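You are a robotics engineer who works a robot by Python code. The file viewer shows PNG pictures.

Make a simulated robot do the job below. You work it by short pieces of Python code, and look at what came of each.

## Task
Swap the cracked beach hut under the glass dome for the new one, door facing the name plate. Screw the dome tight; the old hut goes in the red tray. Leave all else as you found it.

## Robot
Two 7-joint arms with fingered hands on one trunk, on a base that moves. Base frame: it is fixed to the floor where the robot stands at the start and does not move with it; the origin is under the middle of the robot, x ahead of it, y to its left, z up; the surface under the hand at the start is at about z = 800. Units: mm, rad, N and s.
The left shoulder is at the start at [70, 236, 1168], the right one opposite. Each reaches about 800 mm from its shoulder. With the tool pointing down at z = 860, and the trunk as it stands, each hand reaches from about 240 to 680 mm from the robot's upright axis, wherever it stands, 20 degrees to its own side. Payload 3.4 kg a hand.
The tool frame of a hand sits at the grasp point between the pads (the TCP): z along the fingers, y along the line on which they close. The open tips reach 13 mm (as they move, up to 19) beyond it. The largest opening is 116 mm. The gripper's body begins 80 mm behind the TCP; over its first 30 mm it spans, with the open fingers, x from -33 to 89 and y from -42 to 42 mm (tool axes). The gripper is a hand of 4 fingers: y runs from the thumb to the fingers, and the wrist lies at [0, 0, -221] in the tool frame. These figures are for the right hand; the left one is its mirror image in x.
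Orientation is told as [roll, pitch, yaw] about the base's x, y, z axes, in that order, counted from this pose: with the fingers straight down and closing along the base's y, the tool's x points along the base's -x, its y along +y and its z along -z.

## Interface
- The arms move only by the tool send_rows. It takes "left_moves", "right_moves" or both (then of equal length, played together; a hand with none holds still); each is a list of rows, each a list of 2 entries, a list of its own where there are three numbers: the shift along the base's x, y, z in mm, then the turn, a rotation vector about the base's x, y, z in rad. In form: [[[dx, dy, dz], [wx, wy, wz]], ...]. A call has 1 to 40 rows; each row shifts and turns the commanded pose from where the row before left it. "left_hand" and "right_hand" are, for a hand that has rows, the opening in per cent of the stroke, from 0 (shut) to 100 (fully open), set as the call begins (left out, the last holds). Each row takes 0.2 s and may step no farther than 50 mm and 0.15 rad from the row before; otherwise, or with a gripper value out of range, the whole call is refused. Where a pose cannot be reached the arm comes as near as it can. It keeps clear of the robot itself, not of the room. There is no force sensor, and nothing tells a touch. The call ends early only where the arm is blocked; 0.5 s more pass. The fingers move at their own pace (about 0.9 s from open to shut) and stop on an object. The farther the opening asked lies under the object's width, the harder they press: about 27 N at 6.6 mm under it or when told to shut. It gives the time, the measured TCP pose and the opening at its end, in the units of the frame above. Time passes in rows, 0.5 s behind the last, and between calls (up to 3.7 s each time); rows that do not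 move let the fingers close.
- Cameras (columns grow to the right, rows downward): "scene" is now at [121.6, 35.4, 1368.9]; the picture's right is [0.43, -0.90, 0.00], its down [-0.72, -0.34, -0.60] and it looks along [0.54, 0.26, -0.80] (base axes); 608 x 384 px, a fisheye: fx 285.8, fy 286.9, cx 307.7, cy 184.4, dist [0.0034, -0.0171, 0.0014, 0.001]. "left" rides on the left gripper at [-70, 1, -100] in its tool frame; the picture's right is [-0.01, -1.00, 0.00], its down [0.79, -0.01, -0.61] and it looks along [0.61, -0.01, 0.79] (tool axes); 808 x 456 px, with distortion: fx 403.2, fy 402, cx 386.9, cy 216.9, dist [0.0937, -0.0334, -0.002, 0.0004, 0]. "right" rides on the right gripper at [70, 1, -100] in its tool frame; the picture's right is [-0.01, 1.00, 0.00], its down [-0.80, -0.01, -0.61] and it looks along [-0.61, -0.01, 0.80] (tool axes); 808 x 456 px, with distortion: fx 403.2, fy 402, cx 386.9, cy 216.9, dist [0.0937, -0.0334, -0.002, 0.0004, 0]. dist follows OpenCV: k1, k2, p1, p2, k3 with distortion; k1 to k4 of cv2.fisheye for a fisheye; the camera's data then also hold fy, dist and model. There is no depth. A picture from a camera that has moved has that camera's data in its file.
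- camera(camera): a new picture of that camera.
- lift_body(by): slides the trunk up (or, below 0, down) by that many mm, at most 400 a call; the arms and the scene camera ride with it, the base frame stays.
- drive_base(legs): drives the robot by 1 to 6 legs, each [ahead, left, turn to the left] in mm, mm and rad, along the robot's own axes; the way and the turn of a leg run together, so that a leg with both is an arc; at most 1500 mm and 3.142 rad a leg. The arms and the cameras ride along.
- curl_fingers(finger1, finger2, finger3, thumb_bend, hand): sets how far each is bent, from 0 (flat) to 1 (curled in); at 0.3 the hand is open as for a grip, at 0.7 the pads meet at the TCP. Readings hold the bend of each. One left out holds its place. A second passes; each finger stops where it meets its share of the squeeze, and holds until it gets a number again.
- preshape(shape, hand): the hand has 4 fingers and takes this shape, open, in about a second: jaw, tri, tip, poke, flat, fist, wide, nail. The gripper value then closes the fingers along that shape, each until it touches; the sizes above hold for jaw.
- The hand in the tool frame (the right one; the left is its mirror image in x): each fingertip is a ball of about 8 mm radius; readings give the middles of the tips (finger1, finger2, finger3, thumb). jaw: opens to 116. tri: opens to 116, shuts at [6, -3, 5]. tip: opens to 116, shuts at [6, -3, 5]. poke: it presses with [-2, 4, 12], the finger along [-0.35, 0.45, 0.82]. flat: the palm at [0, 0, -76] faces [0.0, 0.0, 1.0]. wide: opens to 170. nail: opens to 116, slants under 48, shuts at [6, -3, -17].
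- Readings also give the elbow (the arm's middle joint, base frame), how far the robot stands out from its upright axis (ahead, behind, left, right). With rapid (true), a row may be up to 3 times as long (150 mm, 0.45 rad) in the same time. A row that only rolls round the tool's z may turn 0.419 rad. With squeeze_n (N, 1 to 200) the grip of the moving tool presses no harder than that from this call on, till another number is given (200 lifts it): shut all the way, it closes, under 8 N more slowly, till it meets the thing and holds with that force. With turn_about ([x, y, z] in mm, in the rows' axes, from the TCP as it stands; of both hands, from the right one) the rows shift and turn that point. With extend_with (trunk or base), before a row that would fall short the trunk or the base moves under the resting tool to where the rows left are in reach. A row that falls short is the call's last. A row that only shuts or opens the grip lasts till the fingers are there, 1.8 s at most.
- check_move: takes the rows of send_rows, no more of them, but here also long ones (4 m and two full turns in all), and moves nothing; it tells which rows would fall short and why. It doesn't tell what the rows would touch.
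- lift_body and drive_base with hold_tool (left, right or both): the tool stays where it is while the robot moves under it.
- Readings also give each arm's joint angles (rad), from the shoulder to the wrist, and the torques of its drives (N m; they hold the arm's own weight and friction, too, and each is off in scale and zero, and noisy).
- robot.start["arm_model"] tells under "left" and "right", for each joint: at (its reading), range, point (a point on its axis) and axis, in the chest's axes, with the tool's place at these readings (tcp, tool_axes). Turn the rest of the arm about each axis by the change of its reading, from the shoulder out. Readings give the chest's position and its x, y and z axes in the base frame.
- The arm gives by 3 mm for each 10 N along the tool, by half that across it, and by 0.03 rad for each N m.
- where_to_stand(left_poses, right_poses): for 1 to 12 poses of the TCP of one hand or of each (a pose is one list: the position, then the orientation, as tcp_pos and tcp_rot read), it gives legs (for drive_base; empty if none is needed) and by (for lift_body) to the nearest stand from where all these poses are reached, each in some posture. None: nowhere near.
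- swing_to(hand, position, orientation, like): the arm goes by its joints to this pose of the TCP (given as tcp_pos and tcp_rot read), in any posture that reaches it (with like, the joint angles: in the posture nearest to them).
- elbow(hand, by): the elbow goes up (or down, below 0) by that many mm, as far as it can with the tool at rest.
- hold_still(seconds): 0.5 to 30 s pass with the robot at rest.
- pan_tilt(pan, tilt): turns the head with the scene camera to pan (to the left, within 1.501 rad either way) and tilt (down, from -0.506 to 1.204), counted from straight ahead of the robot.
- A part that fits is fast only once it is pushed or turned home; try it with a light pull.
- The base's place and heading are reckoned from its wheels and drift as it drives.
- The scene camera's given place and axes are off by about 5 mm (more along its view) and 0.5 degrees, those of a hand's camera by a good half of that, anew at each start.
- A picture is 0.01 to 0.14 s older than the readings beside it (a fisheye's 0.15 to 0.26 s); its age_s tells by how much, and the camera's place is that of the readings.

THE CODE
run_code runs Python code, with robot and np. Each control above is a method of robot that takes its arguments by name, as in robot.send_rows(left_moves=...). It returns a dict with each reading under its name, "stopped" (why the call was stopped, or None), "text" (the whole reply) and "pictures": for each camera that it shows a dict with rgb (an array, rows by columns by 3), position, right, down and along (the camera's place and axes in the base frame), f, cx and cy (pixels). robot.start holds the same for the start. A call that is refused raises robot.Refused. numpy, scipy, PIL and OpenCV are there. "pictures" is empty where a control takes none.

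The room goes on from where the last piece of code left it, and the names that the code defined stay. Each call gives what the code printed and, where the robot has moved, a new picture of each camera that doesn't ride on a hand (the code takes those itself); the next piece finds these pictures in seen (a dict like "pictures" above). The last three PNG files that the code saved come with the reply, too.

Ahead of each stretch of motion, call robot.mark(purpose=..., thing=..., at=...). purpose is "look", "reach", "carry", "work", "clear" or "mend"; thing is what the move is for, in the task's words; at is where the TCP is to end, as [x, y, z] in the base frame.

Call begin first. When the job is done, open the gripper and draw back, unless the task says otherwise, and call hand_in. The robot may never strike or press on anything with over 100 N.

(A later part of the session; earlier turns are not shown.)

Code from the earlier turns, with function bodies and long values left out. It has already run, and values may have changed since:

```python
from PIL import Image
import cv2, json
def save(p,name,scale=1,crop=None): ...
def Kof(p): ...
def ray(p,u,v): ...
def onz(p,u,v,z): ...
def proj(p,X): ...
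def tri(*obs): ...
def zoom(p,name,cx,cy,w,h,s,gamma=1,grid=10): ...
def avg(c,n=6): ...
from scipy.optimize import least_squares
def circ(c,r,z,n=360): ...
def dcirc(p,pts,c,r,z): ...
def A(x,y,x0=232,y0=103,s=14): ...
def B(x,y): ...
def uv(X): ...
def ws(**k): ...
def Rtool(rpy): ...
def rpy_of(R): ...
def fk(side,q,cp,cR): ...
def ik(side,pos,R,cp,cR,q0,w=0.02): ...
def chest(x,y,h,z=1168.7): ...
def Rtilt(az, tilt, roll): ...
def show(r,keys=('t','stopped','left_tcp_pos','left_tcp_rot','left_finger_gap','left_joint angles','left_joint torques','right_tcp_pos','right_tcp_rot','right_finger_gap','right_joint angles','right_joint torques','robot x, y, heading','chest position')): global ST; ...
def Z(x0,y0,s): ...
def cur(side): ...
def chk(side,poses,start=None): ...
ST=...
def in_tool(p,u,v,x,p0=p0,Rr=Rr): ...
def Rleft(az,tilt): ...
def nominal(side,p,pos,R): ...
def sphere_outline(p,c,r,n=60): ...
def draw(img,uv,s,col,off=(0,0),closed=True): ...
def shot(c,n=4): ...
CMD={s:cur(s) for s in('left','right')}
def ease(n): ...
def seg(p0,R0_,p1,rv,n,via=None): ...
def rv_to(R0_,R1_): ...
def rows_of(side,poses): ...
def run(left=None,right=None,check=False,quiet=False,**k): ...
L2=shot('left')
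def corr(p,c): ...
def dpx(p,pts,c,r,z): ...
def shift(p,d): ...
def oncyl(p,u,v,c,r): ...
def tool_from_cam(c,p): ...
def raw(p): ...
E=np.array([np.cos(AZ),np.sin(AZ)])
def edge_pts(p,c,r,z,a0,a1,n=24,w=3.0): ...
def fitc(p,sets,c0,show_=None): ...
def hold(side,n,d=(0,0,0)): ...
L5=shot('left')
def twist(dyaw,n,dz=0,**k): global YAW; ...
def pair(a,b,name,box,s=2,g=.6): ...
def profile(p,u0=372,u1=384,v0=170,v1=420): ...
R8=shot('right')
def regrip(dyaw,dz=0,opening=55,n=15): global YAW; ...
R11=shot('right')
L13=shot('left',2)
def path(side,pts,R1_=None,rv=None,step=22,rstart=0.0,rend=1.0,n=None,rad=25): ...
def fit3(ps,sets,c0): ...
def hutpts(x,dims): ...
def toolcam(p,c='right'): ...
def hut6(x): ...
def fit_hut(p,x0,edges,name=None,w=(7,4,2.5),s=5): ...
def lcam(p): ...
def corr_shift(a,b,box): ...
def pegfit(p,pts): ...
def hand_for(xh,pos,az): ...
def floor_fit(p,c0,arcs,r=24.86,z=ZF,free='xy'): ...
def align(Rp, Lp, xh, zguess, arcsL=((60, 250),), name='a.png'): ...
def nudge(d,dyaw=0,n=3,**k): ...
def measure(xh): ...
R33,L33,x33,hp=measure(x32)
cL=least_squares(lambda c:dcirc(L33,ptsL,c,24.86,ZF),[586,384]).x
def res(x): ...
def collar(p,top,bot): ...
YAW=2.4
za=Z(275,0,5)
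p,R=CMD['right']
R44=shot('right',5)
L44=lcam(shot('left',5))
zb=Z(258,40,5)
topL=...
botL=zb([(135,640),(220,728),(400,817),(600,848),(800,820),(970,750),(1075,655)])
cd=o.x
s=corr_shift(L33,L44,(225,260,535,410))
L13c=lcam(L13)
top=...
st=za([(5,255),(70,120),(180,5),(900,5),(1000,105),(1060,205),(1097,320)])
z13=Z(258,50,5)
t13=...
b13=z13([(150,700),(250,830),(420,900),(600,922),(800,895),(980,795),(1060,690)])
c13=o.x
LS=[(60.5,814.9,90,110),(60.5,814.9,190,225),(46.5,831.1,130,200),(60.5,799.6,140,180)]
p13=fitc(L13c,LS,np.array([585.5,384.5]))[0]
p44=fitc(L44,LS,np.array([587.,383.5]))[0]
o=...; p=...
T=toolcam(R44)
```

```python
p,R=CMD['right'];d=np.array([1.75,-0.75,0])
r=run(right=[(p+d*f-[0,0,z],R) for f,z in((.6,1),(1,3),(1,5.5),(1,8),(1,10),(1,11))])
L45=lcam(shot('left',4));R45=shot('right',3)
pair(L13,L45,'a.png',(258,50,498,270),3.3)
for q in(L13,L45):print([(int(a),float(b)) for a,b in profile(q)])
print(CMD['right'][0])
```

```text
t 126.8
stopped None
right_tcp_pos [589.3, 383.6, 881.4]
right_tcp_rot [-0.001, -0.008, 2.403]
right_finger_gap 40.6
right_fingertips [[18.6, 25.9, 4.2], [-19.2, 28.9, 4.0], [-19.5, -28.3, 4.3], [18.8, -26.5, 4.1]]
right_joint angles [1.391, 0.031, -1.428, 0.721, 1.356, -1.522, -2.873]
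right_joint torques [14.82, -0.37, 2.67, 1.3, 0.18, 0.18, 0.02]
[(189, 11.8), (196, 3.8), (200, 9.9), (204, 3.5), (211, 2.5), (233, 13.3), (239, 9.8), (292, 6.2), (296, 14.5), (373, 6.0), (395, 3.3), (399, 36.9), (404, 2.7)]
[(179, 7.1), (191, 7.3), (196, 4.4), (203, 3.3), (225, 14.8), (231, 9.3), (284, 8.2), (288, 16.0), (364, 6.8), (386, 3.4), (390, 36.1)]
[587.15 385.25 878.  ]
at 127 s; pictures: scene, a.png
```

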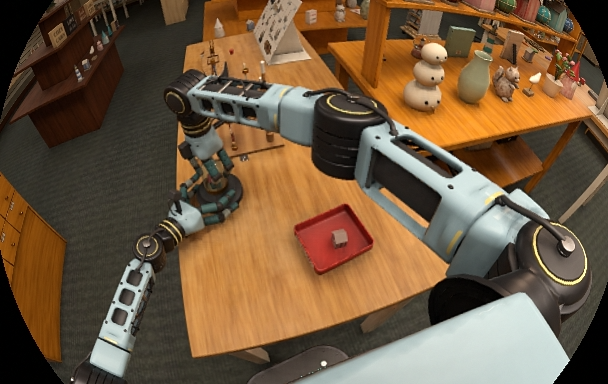

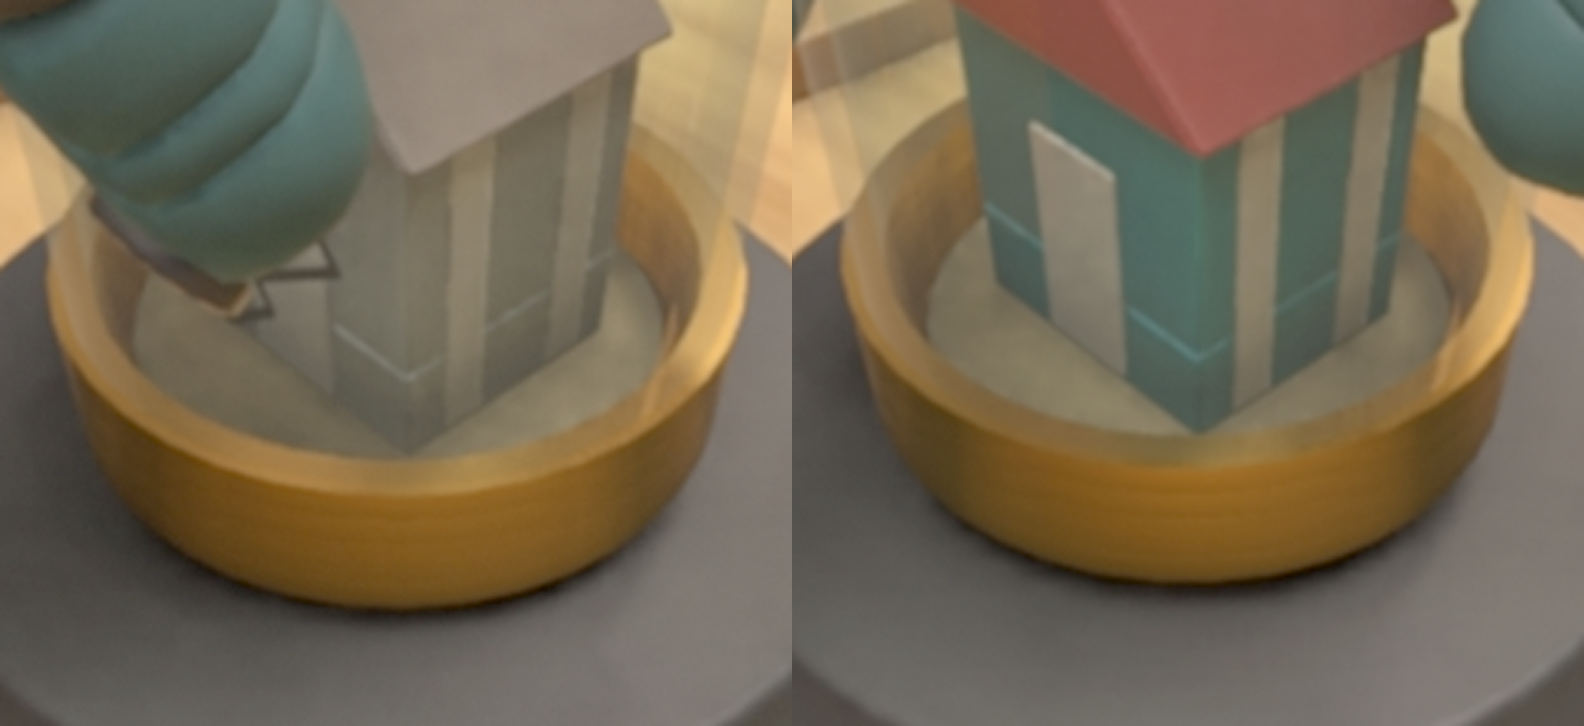

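```python
robot.mark(purpose='work',thing='glass dome (screw on)',at=[587,385,875])
r=twist(-2.7,10,dz=-1.0)
L46=lcam(shot('left',4))
pair(L45,L46,'a.png',(180,0,580,420),2)
for q in(L45,L46):print([(int(a),float(b)) for a,b in profile(q)])
```

```text
t 129.5
stopped None
right_tcp_pos [585.0, 384.9, 880.5]
right_tcp_rot [0.002, -0.002, -0.292]
right_finger_gap 40.3
right_fingertips [[18.6, 25.9, 4.2], [-19.2, 28.9, 4.0], [-19.5, -28.3, 4.3], [18.0, -25.1, 4.3]]
right_joint angles [1.337, 0.03, -1.311, 0.747, 1.225, -1.56, -0.169]
right_joint torques [15.0, 3.3, 2.22, 0.41, -1.15, -0.08, 0.09]
[(179, 7.1), (191, 7.3), (196, 4.4), (203, 3.3), (225, 14.8), (231, 9.3), (284, 8.2), (288, 16.0), (364, 6.8), (386, 3.4), (390, 36.1)]
[(180, 6.9), (193, 5.9), (197, 3.3), (205, 2.7), (227, 12.9), (232, 10.9), (283, 8.4), (287, 15.6), (363, 6.5), (385, 3.2), (389, 38.8), (396, 4.6)]
at 130 s; pictures: scene, a.png
```

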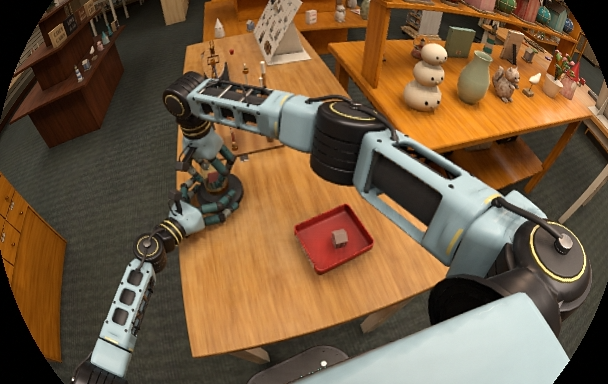

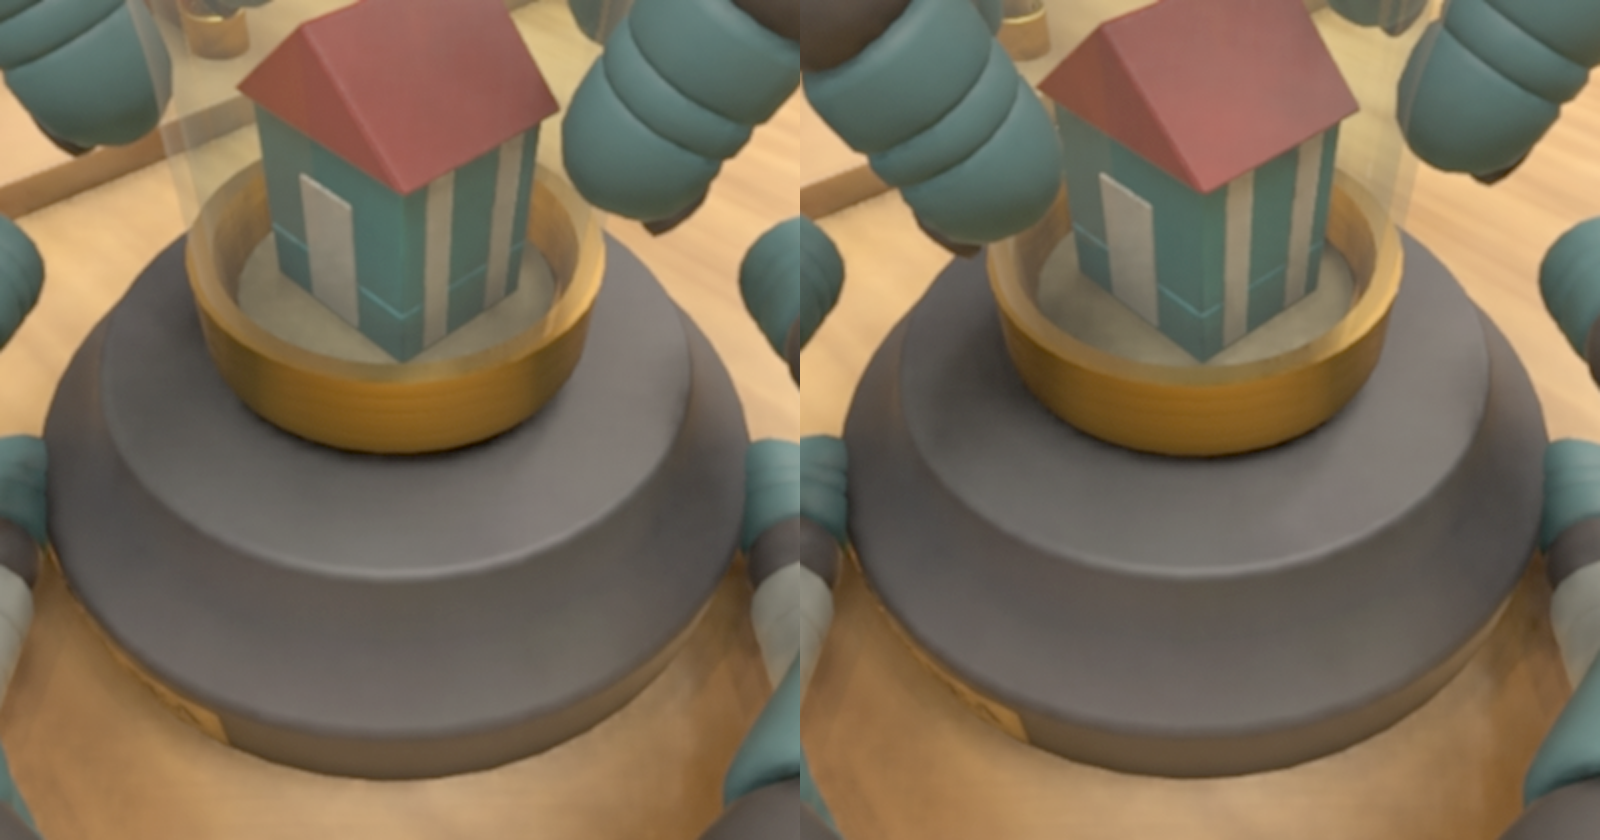

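```python
p,R=CMD['right']
r=run(right=seg(p,R,p+[-0.6,0.6,-0.8],[0,0,-2.8],10));YAW-=2.8
L47=lcam(shot('left',3));print([(int(a),float(b)) for a,b in profile(L47)])
r=regrip(5.5,dz=2.0)
print(CMD['right'][0],YAW)
show(ST,('left_tcp_pos','left_fingertips','left_joint torques'))
R48=shot('right',3);L48=lcam(shot('left',3));print([(int(a),float(b)) for a,b in profile(L48)])
pair(R8,R48,'a.png',(230,0,540,340),2.6);save(L48,'l.png',1.4)
```

```text
t 132.2
stopped None
right_tcp_pos [589.4, 384.2, 879.8]
right_tcp_rot [0.004, -0.001, -3.095]
right_finger_gap 40.6
right_fingertips [[18.6, 25.9, 4.2], [-19.2, 28.9, 4.0], [-19.5, -28.3, 4.3], [19.2, -24.3, 3.8]]
right_joint angles [1.285, -0.01, -1.14, 0.707, 1.054, -1.62, 2.588]
right_joint torques [12.56, -2.48, 2.06, 3.05, 1.04, -0.51, 0.09]
[(180, 12.3), (185, 12.0), (196, 5.8), (218, 2.5), (228, 7.8), (233, 10.1), (283, 7.2), (287, 16.3), (363, 6.4), (384, 3.0), (389, 36.9), (395, 3.9)]
t 136.9
stopped None
t 138.9
stopped None
right_tcp_pos [588.5, 385.1, 880.2]
right_tcp_rot [0.003, -0.007, 2.403]
right_finger_gap 39.1
right_fingertips [[18.5, 29.6, 3.7], [-18.8, 27.6, 4.8], [-19.2, -24.5, 3.5], [19.7, -26.0, 4.0]]
right_joint angles [1.396, 0.023, -1.433, 0.709, 1.363, -1.524, -2.873]
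right_joint torques [19.03, 0.24, 3.7, 1.64, 0.01, -0.02, 0.02]
[586.55 385.85 878.2 ] 2.4
left_tcp_pos [574.2, 391.9, 831.6]
left_fingertips [[-19.1, 56.3, 5.1], [19.3, 60.4, 4.6], [18.8, -61.9, 3.1], [-19.6, -56.1, 4.7]]
left_joint torques [9.06, 0.32, 2.95, 6.79, 0.17, -0.76, 0.16]
[(180, 10.4), (185, 15.7), (194, 4.5), (228, 8.1), (233, 10.2), (282, 8.8), (287, 17.7), (363, 6.6), (384, 3.0), (388, 36.0), (394, 4.7)]
at 139 s; pictures: scene, a.png, l.png
```

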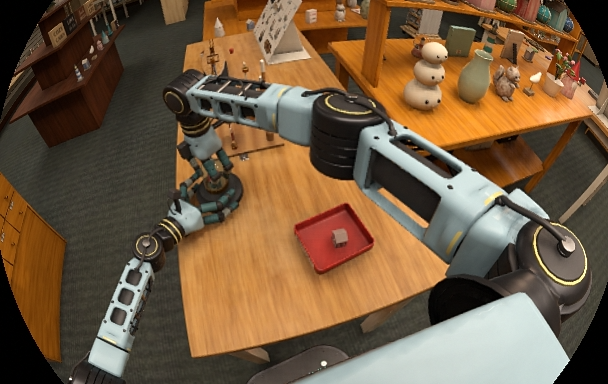

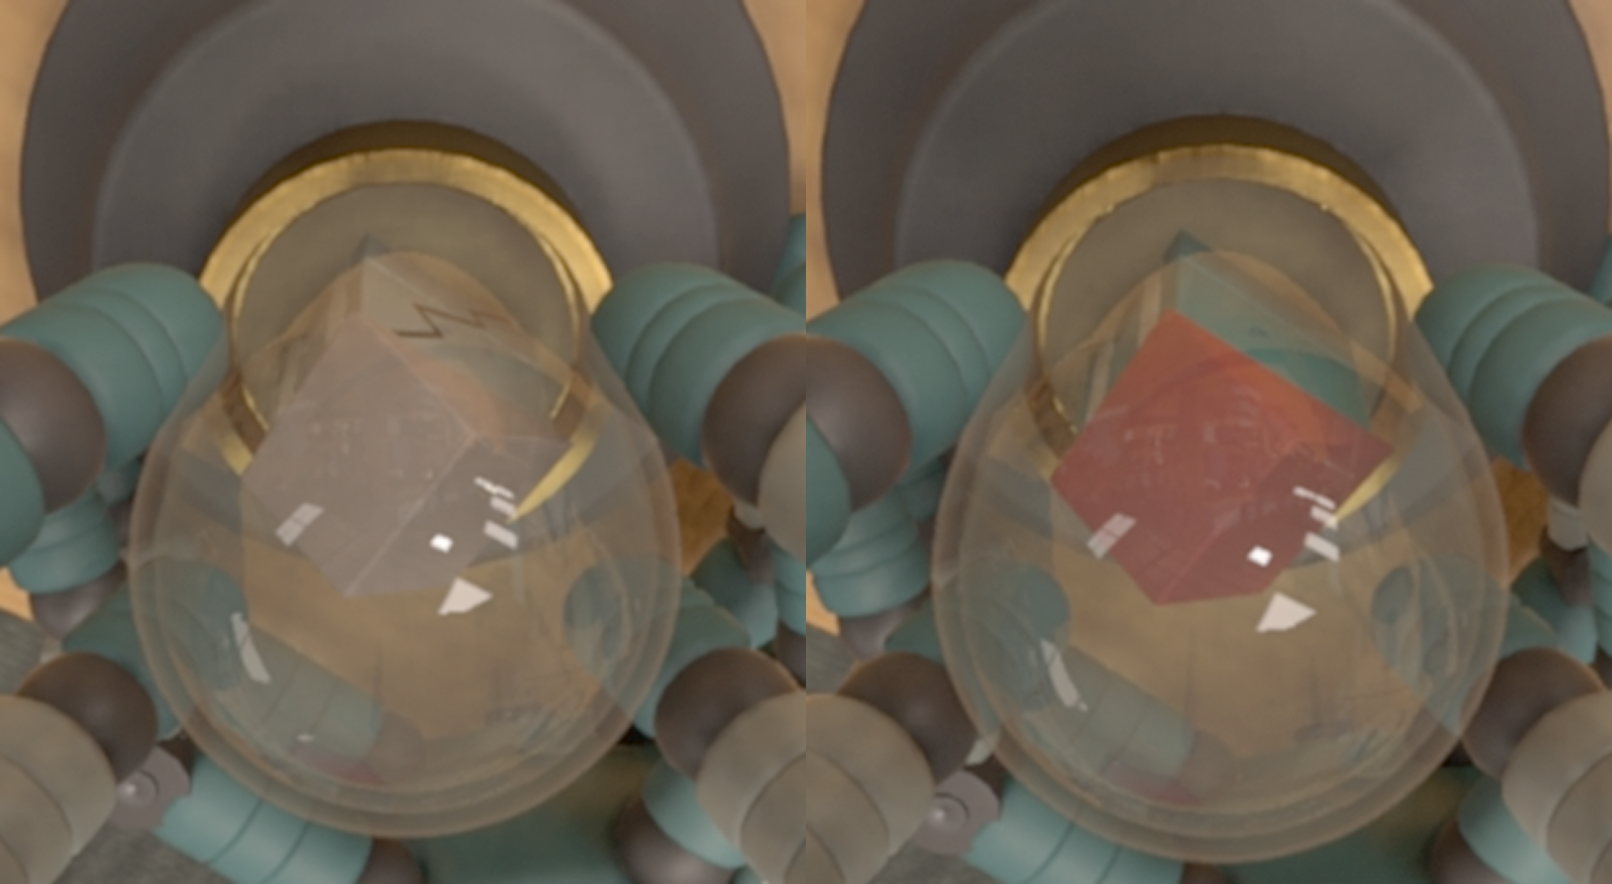

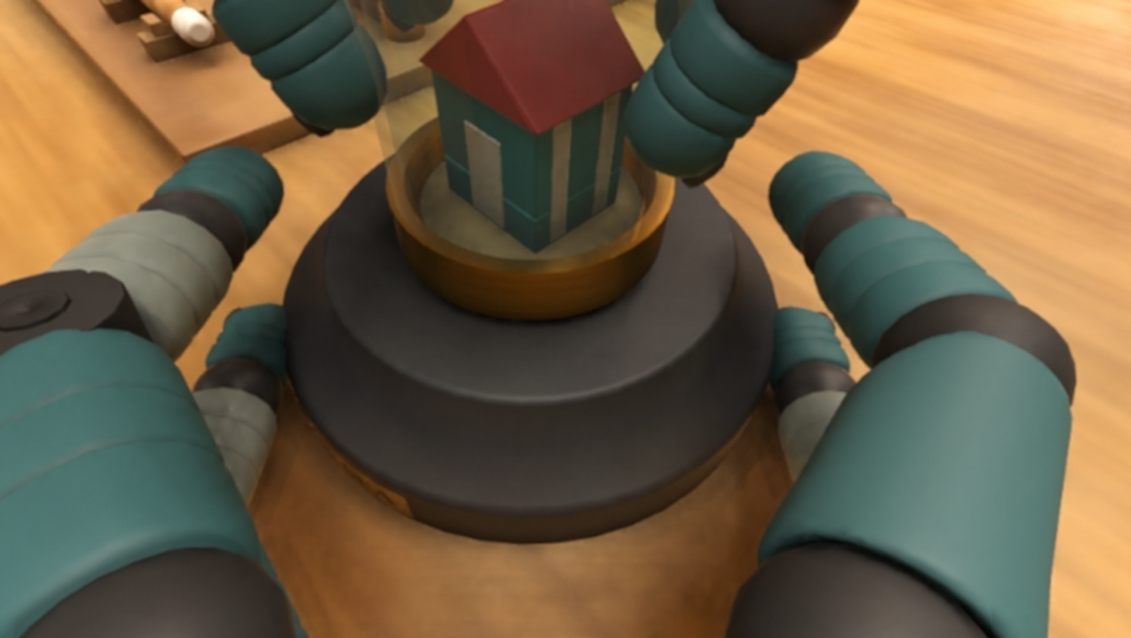

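```python
p,R=CMD['right']
r=run(right=seg(p,R,p+[0.2,0.2,-2.6],[0,0,-5.5],17));YAW-=5.5
L49=lcam(shot('left',4));print([(int(a),float(b)) for a,b in profile(L49)])
show(ST,('left_tcp_pos','left_fingertips','left_joint torques'))
pair(L5,L49,'a.png',(180,0,580,420),2)
```

```text
t 143.2
stopped None
right_tcp_pos [587.0, 385.5, 876.6]
right_tcp_rot [0.001, -0.006, -3.1]
right_finger_gap 39.1
right_fingertips [[18.3, 28.0, 3.4], [-19.2, 26.6, 3.8], [-19.2, -24.5, 3.5], [19.7, -26.0, 4.0]]
right_joint angles [1.281, -0.009, -1.148, 0.712, 1.065, -1.613, 2.599]
right_joint torques [13.39, 0.13, 2.13, 2.02, 0.26, -0.24, 0.11]
[(180, 13.1), (190, 14.4), (196, 3.0), (200, 10.6), (220, 2.9), (227, 3.3), (232, 13.2), (237, 3.2), (282, 6.9), (286, 15.4), (362, 6.7), (384, 3.0), (388, 38.2), (393, 4.1)]
left_tcp_pos [574.2, 392.1, 831.6]
left_fingertips [[-19.1, 56.3, 5.1], [19.3, 60.4, 4.6], [18.8, -61.9, 3.1], [-19.6, -56.1, 4.7]]
left_joint torques [8.96, -0.26, 2.6, 7.92, 0.24, -0.58, 0.17]
at 143 s; pictures: scene, a.png
```

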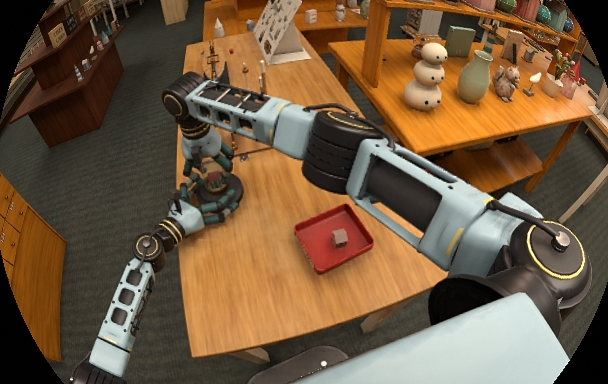

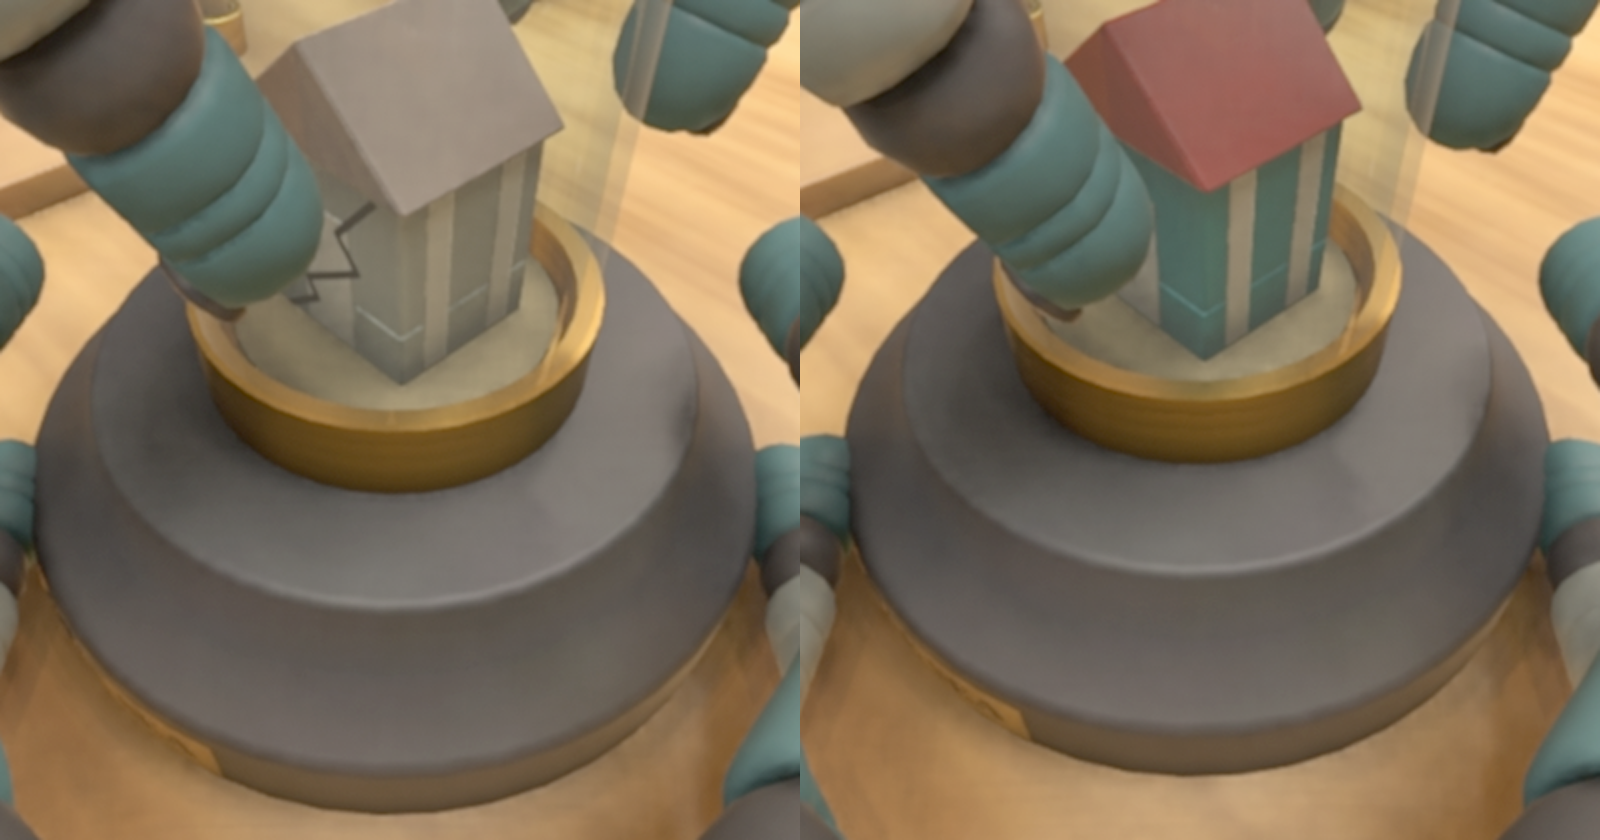

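```python
r=regrip(2.8,dz=1.0,n=9)
Lref=lcam(shot('left',4))
def state(r):
    Lq=lcam(shot('left',3))
    print('yaw cmd',round(YAW,3),'meas',r['right_tcp_rot'][2],'j7 torque',r['right_joint torques'][6],'tips',r['right_fingertips'],'plate shift',corr_shift(Lref,Lq,(250,335,320,385)),'hut',corr_shift(Lref,Lq,(385,150,440,182)),'left',r['left_tcp_rot'],r['left_joint torques'][4:])
    return Lq
robot.mark(purpose='work',thing='glass dome (screw tight)',at=[587,386,876])
r=twist(-1.3,6,dz=-0.9,quiet=True);Lq=state(r)
print([(int(a),float(b)) for a,b in profile(Lq)])
```

```text
t 146.7
stopped None
t 148.4
stopped None
right_tcp_pos [588.8, 383.8, 875.4]
right_tcp_rot [0.002, -0.007, -0.297]
right_finger_gap 40.9
right_fingertips [[18.7, 28.2, 3.7], [-18.5, 27.6, 4.6], [-18.8, -28.4, 4.6], [20.2, -26.2, 3.1]]
right_joint angles [1.339, 0.026, -1.319, 0.735, 1.23, -1.553, -0.171]
right_joint torques [17.66, -0.25, 3.77, 2.17, 0.13, 0.13, 0.03]
t 150.2
stopped None
yaw cmd -1.6 meas -1.593 j7 torque 0.21 tips [[18.7, 28.2, 3.7], [-18.5, 27.6, 4.6], [-18.8, -28.4, 4.6], [19.1, -25.8, 3.3]] plate shift [ 0.24 -0.78] hut [-0.07 -0.35] left [0.003, -1.365, -0.525] [0.25, -0.46, 0.11]
[(180, 8.1), (190, 9.3), (196, 2.5), (200, 24.0), (220, 3.2), (228, 3.4), (233, 6.5), (237, 3.6), (265, 2.6), (281, 8.4), (286, 15.8), (361, 6.5), (383, 2.7), (387, 37.9), (393, 3.6)]
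at 150 s; pictures: scene
```

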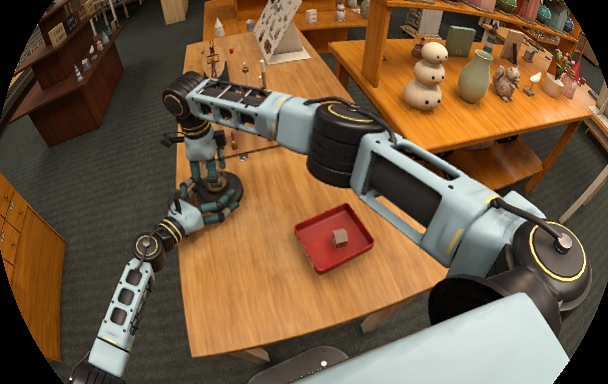

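```python
for i in range(4):
    r=twist(-0.2,2,dz=-0.1,quiet=True);Lq=state(r)
    if r['stopped'] or r['right_joint torques'][6]>0.55 or abs(corr_shift(Lref,Lq,(250,335,320,385))[0])>3: break
pair(Lref,Lq,'a.png',(180,0,580,420),2)
```

```text
t 151.7
stopped None
yaw cmd -1.8 meas -1.79 j7 torque 0.22 tips [[18.7, 28.2, 3.7], [-18.5, 27.6, 4.6], [-18.8, -28.4, 4.6], [19.1, -25.8, 3.3]] plate shift [-0.04 -0.77] hut [-0.55 -0.21] left [0.003, -1.365, -0.527] [0.31, -0.32, 0.11]
t 152.6
stopped None
yaw cmd -2.0 meas -1.966 j7 torque 1.1 tips [[18.3, 26.8, 3.7], [-18.5, 27.6, 4.6], [-19.6, -27.4, 4.3], [19.3, -27.6, 3.1]] plate shift [-1.29 -1.4 ] hut [-0.48 -0.87] left [0.004, -1.363, -0.542] [0.63, -0.29, 0.22]
at 153 s; pictures: scene, a.png
```

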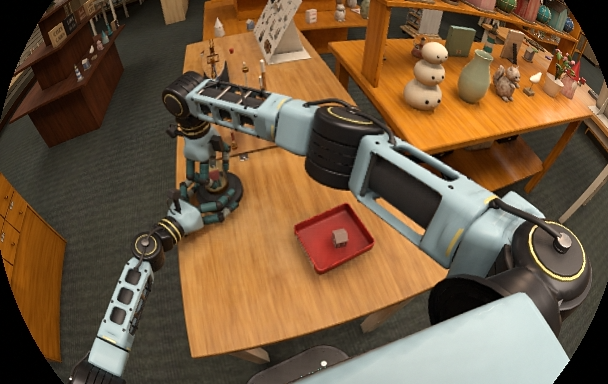

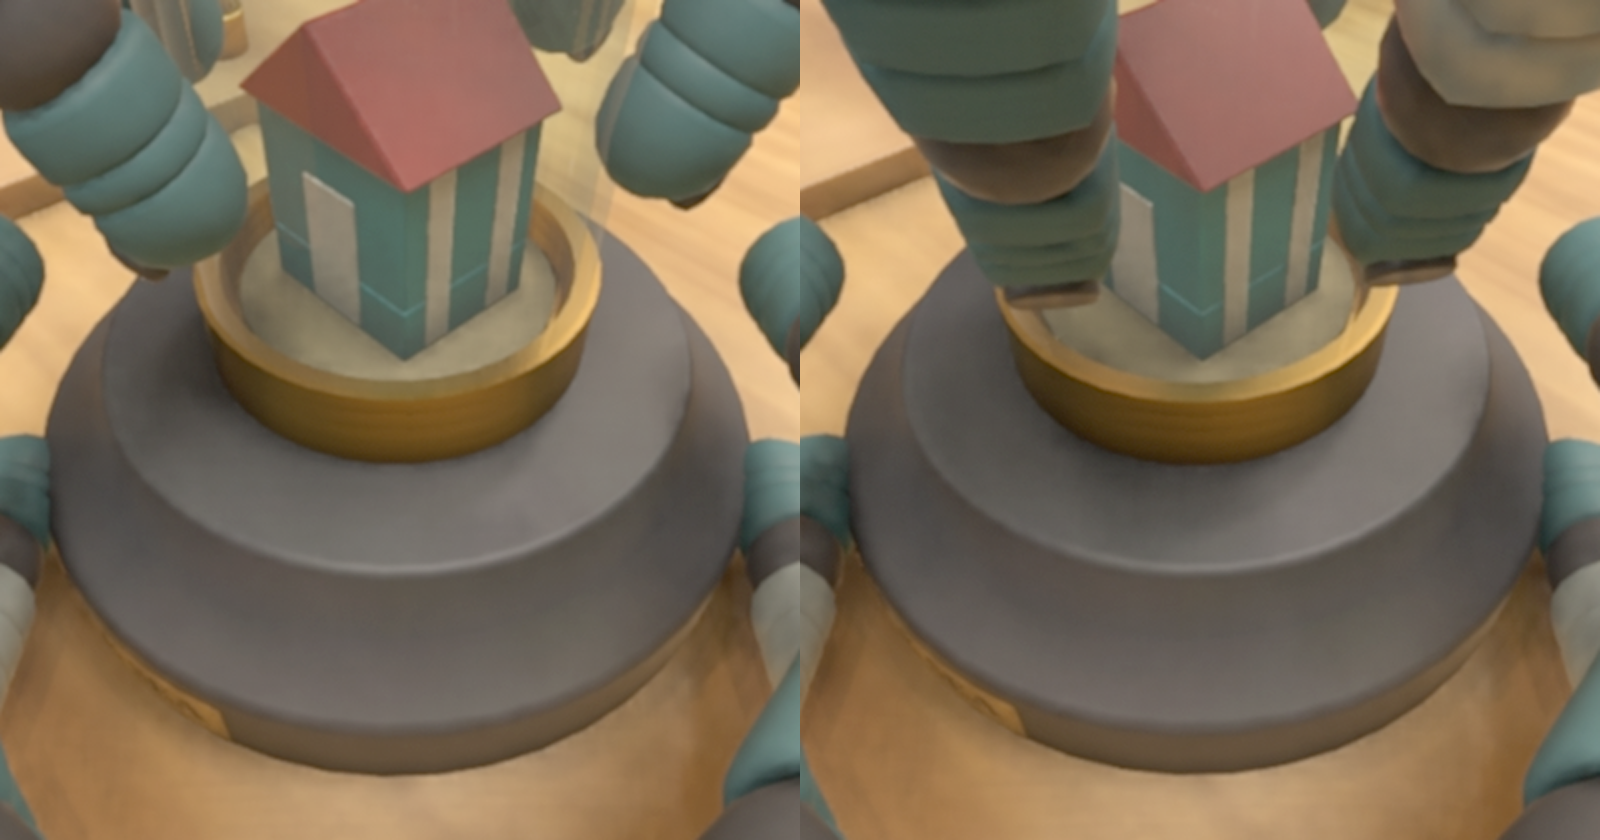

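```python
robot.mark(purpose='clear',thing='glass dome and its plinth',at=[530,300,990])
r=run(right=hold('right',1),right_hand=62,quiet=True)
print(r['right_finger_gap'],r['right_fingertips'])
p,R=CMD['right'];pl_,Rl_=CMD['left']
pr=[(p,R)]+path('right',[(p[0],p[1],960),(530,300,990)],n=12,rad=22)
pl=[(pl_,Rl_)]*2+path('left',[np.r_[pl_[:2]+E*70,838],np.r_[pl_[:2]+E*150,885]],n=11,rad=30)
run(left=pl,right=pr,check=True)
```

```text
t 153.8
stopped None
72.2 [[18.4, 44.3, 4.8], [-18.8, 43.6, 4.5], [-19.3, -43.5, 5.1], [19.6, -44.0, 4.6]]
{'left_moves': (13, np.float64(17.3), np.float64(0.0)), 'right_moves': (13, np.float64(17.9), np.float64(0.0))}
every row is in reach
left fingertips at the last pose, as now bent (base frame): [[481.0, 512.0, 903.0], [475.0, 521.0, 866.0], [413.0, 415.0, 866.0], [425.0, 415.0, 903.0]]
right fingertips at the last pose, as now bent (base frame): [[579.0, 298.0, 985.0], [563.0, 263.0, 986.0], [483.0, 299.0, 986.0], [498.0, 334.0, 985.0]]
at 154 s; pictures: scene
```

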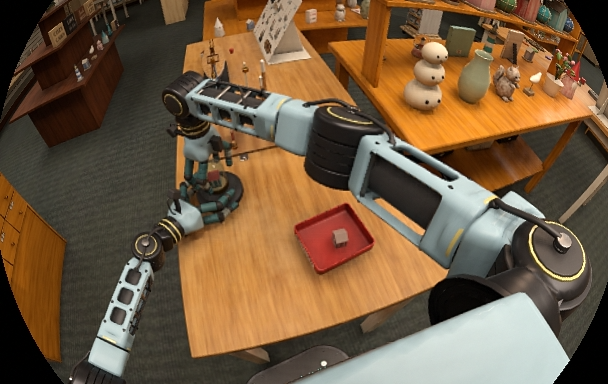

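```python
r=run(left=pl,right=pr,left_hand=90,right_hand=100)
LF=shot('left',6);SF=avg('scene',6)
save(LF,'l.png',1.7);save(SF,'s.png',2.5)
Image.fromarray(np.hstack([cv2.resize(q['rgb'][0:230,240:520],None,fx=2.8,fy=2.8,interpolation=cv2.INTER_CUBIC) for q in(L2,LF)])).save('a.png')
print('tray',[onz(SF,*q,826).round() for q in[(294.5,226),(347,204),(373,242),(319,270)]])
```

```text
t 158.4
stopped None
left_tcp_pos [445.4, 469.1, 885.3]
left_tcp_rot [0.002, -1.363, -0.525]
left_finger_gap 151.8
left_fingertips [[-18.7, 83.5, -5.2], [19.0, 84.2, -6.7], [19.4, -84.5, -7.4], [-18.6, -84.5, -6.3]]
left_joint angles [0.113, 0.834, -0.579, 1.904, -1.244, 0.335, -2.768]
left_joint torques [5.73, 4.32, 2.95, 6.49, 0.19, -0.33, 0.16]
right_tcp_pos [529.2, 298.4, 991.3]
right_tcp_rot [0.0, -0.009, -1.99]
right_finger_gap 114.6
right_fingertips [[19.2, 66.0, 4.0], [-19.4, 65.7, 4.9], [-19.3, -66.0, 5.0], [18.6, -66.0, 4.4]]
right_joint angles [1.461, 0.473, -1.283, 1.52, 1.457, -1.808, 1.862]
right_joint torques [15.06, 0.95, 5.58, 0.72, 0.18, 0.04, 0.03]
tray [array([468., 202., 826.]), array([516.,  78., 826.]), array([413.,  36., 826.]), array([361., 158., 826.])]
at 158 s; pictures: scene, l.png, s.png, a.png
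```

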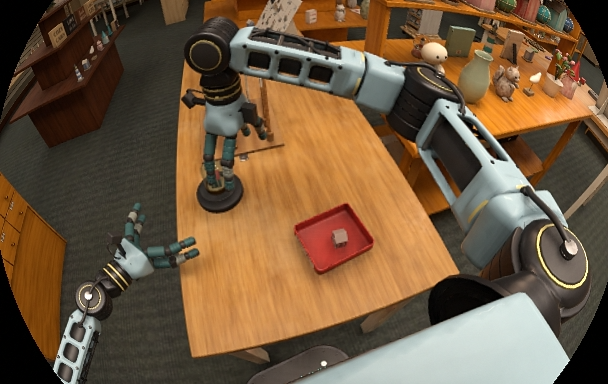

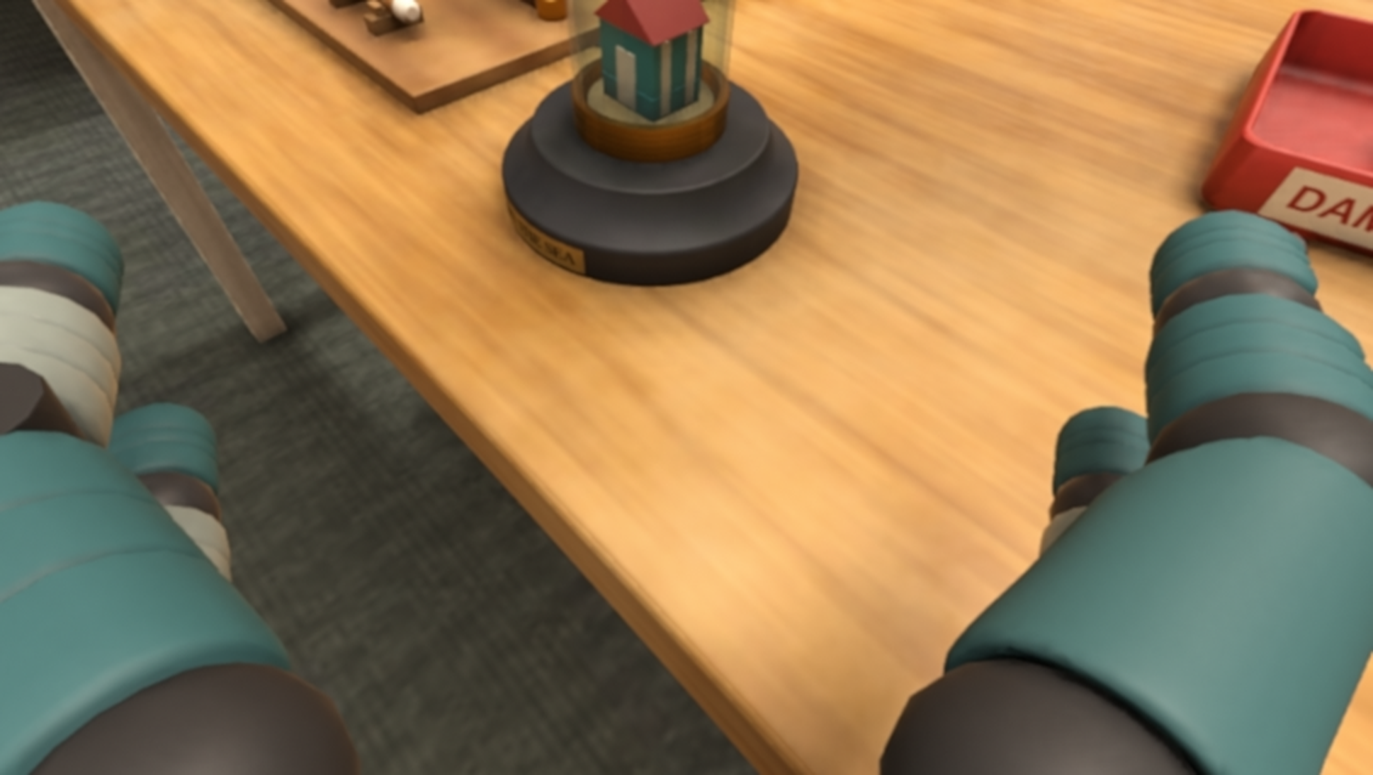

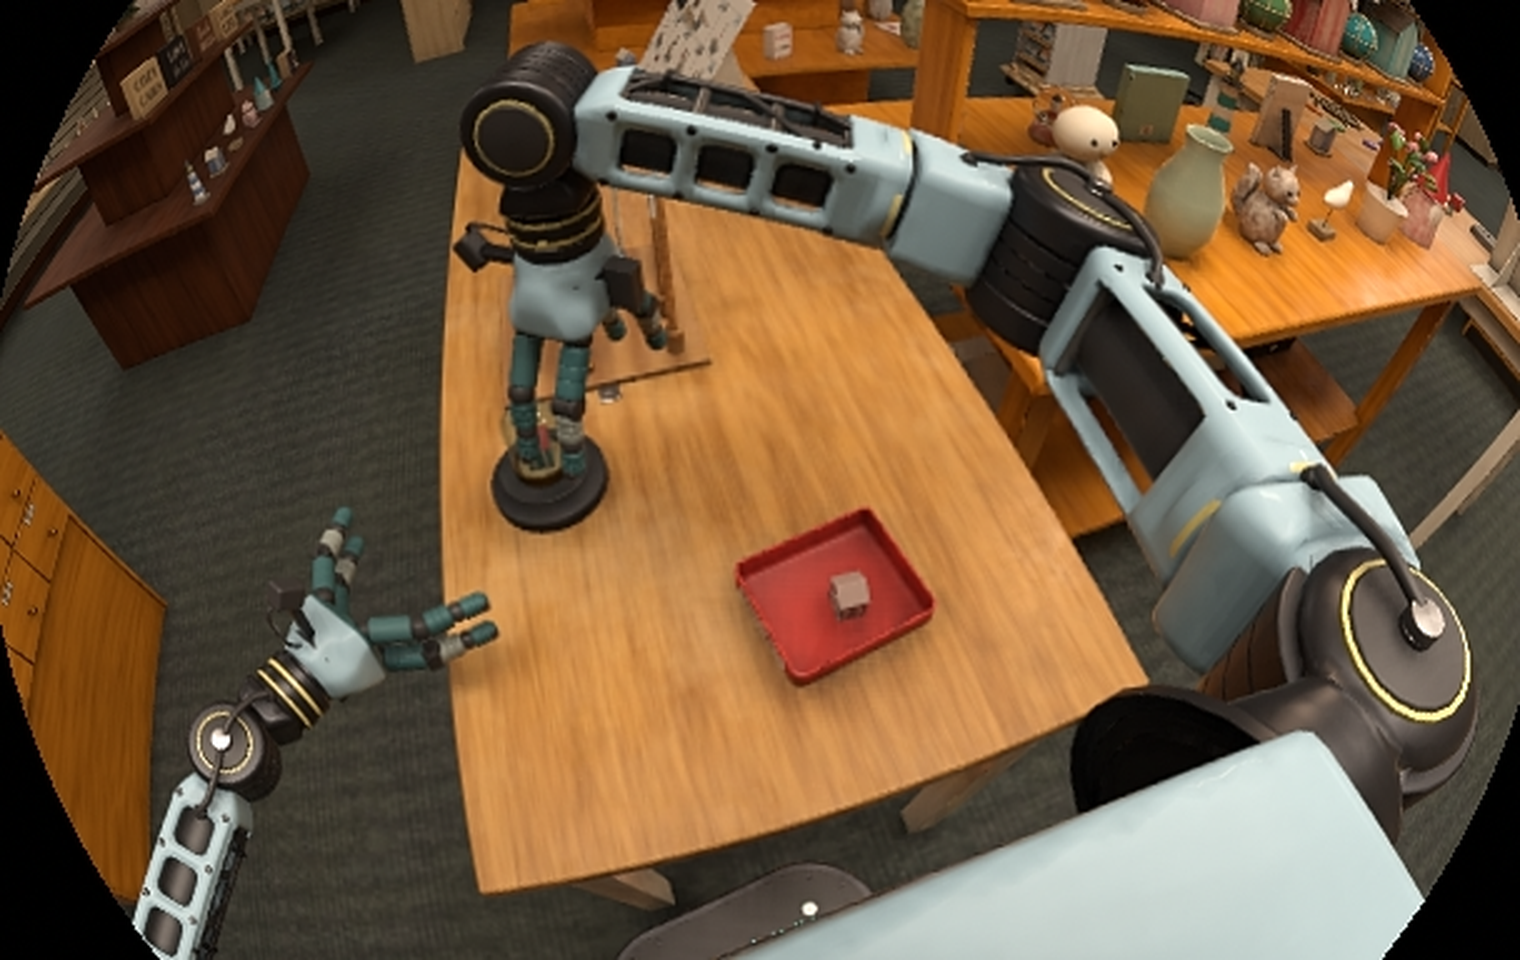

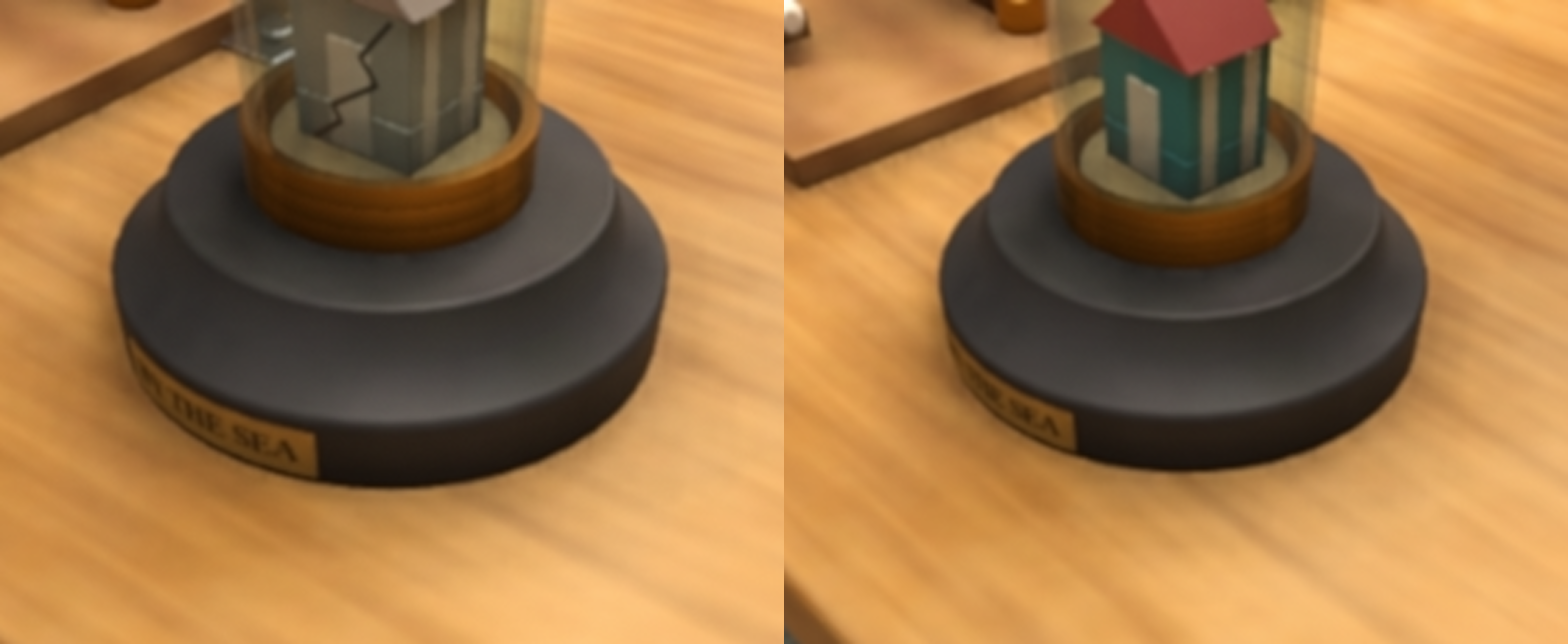

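Request:
hand_in()

```text
Handed in.
```

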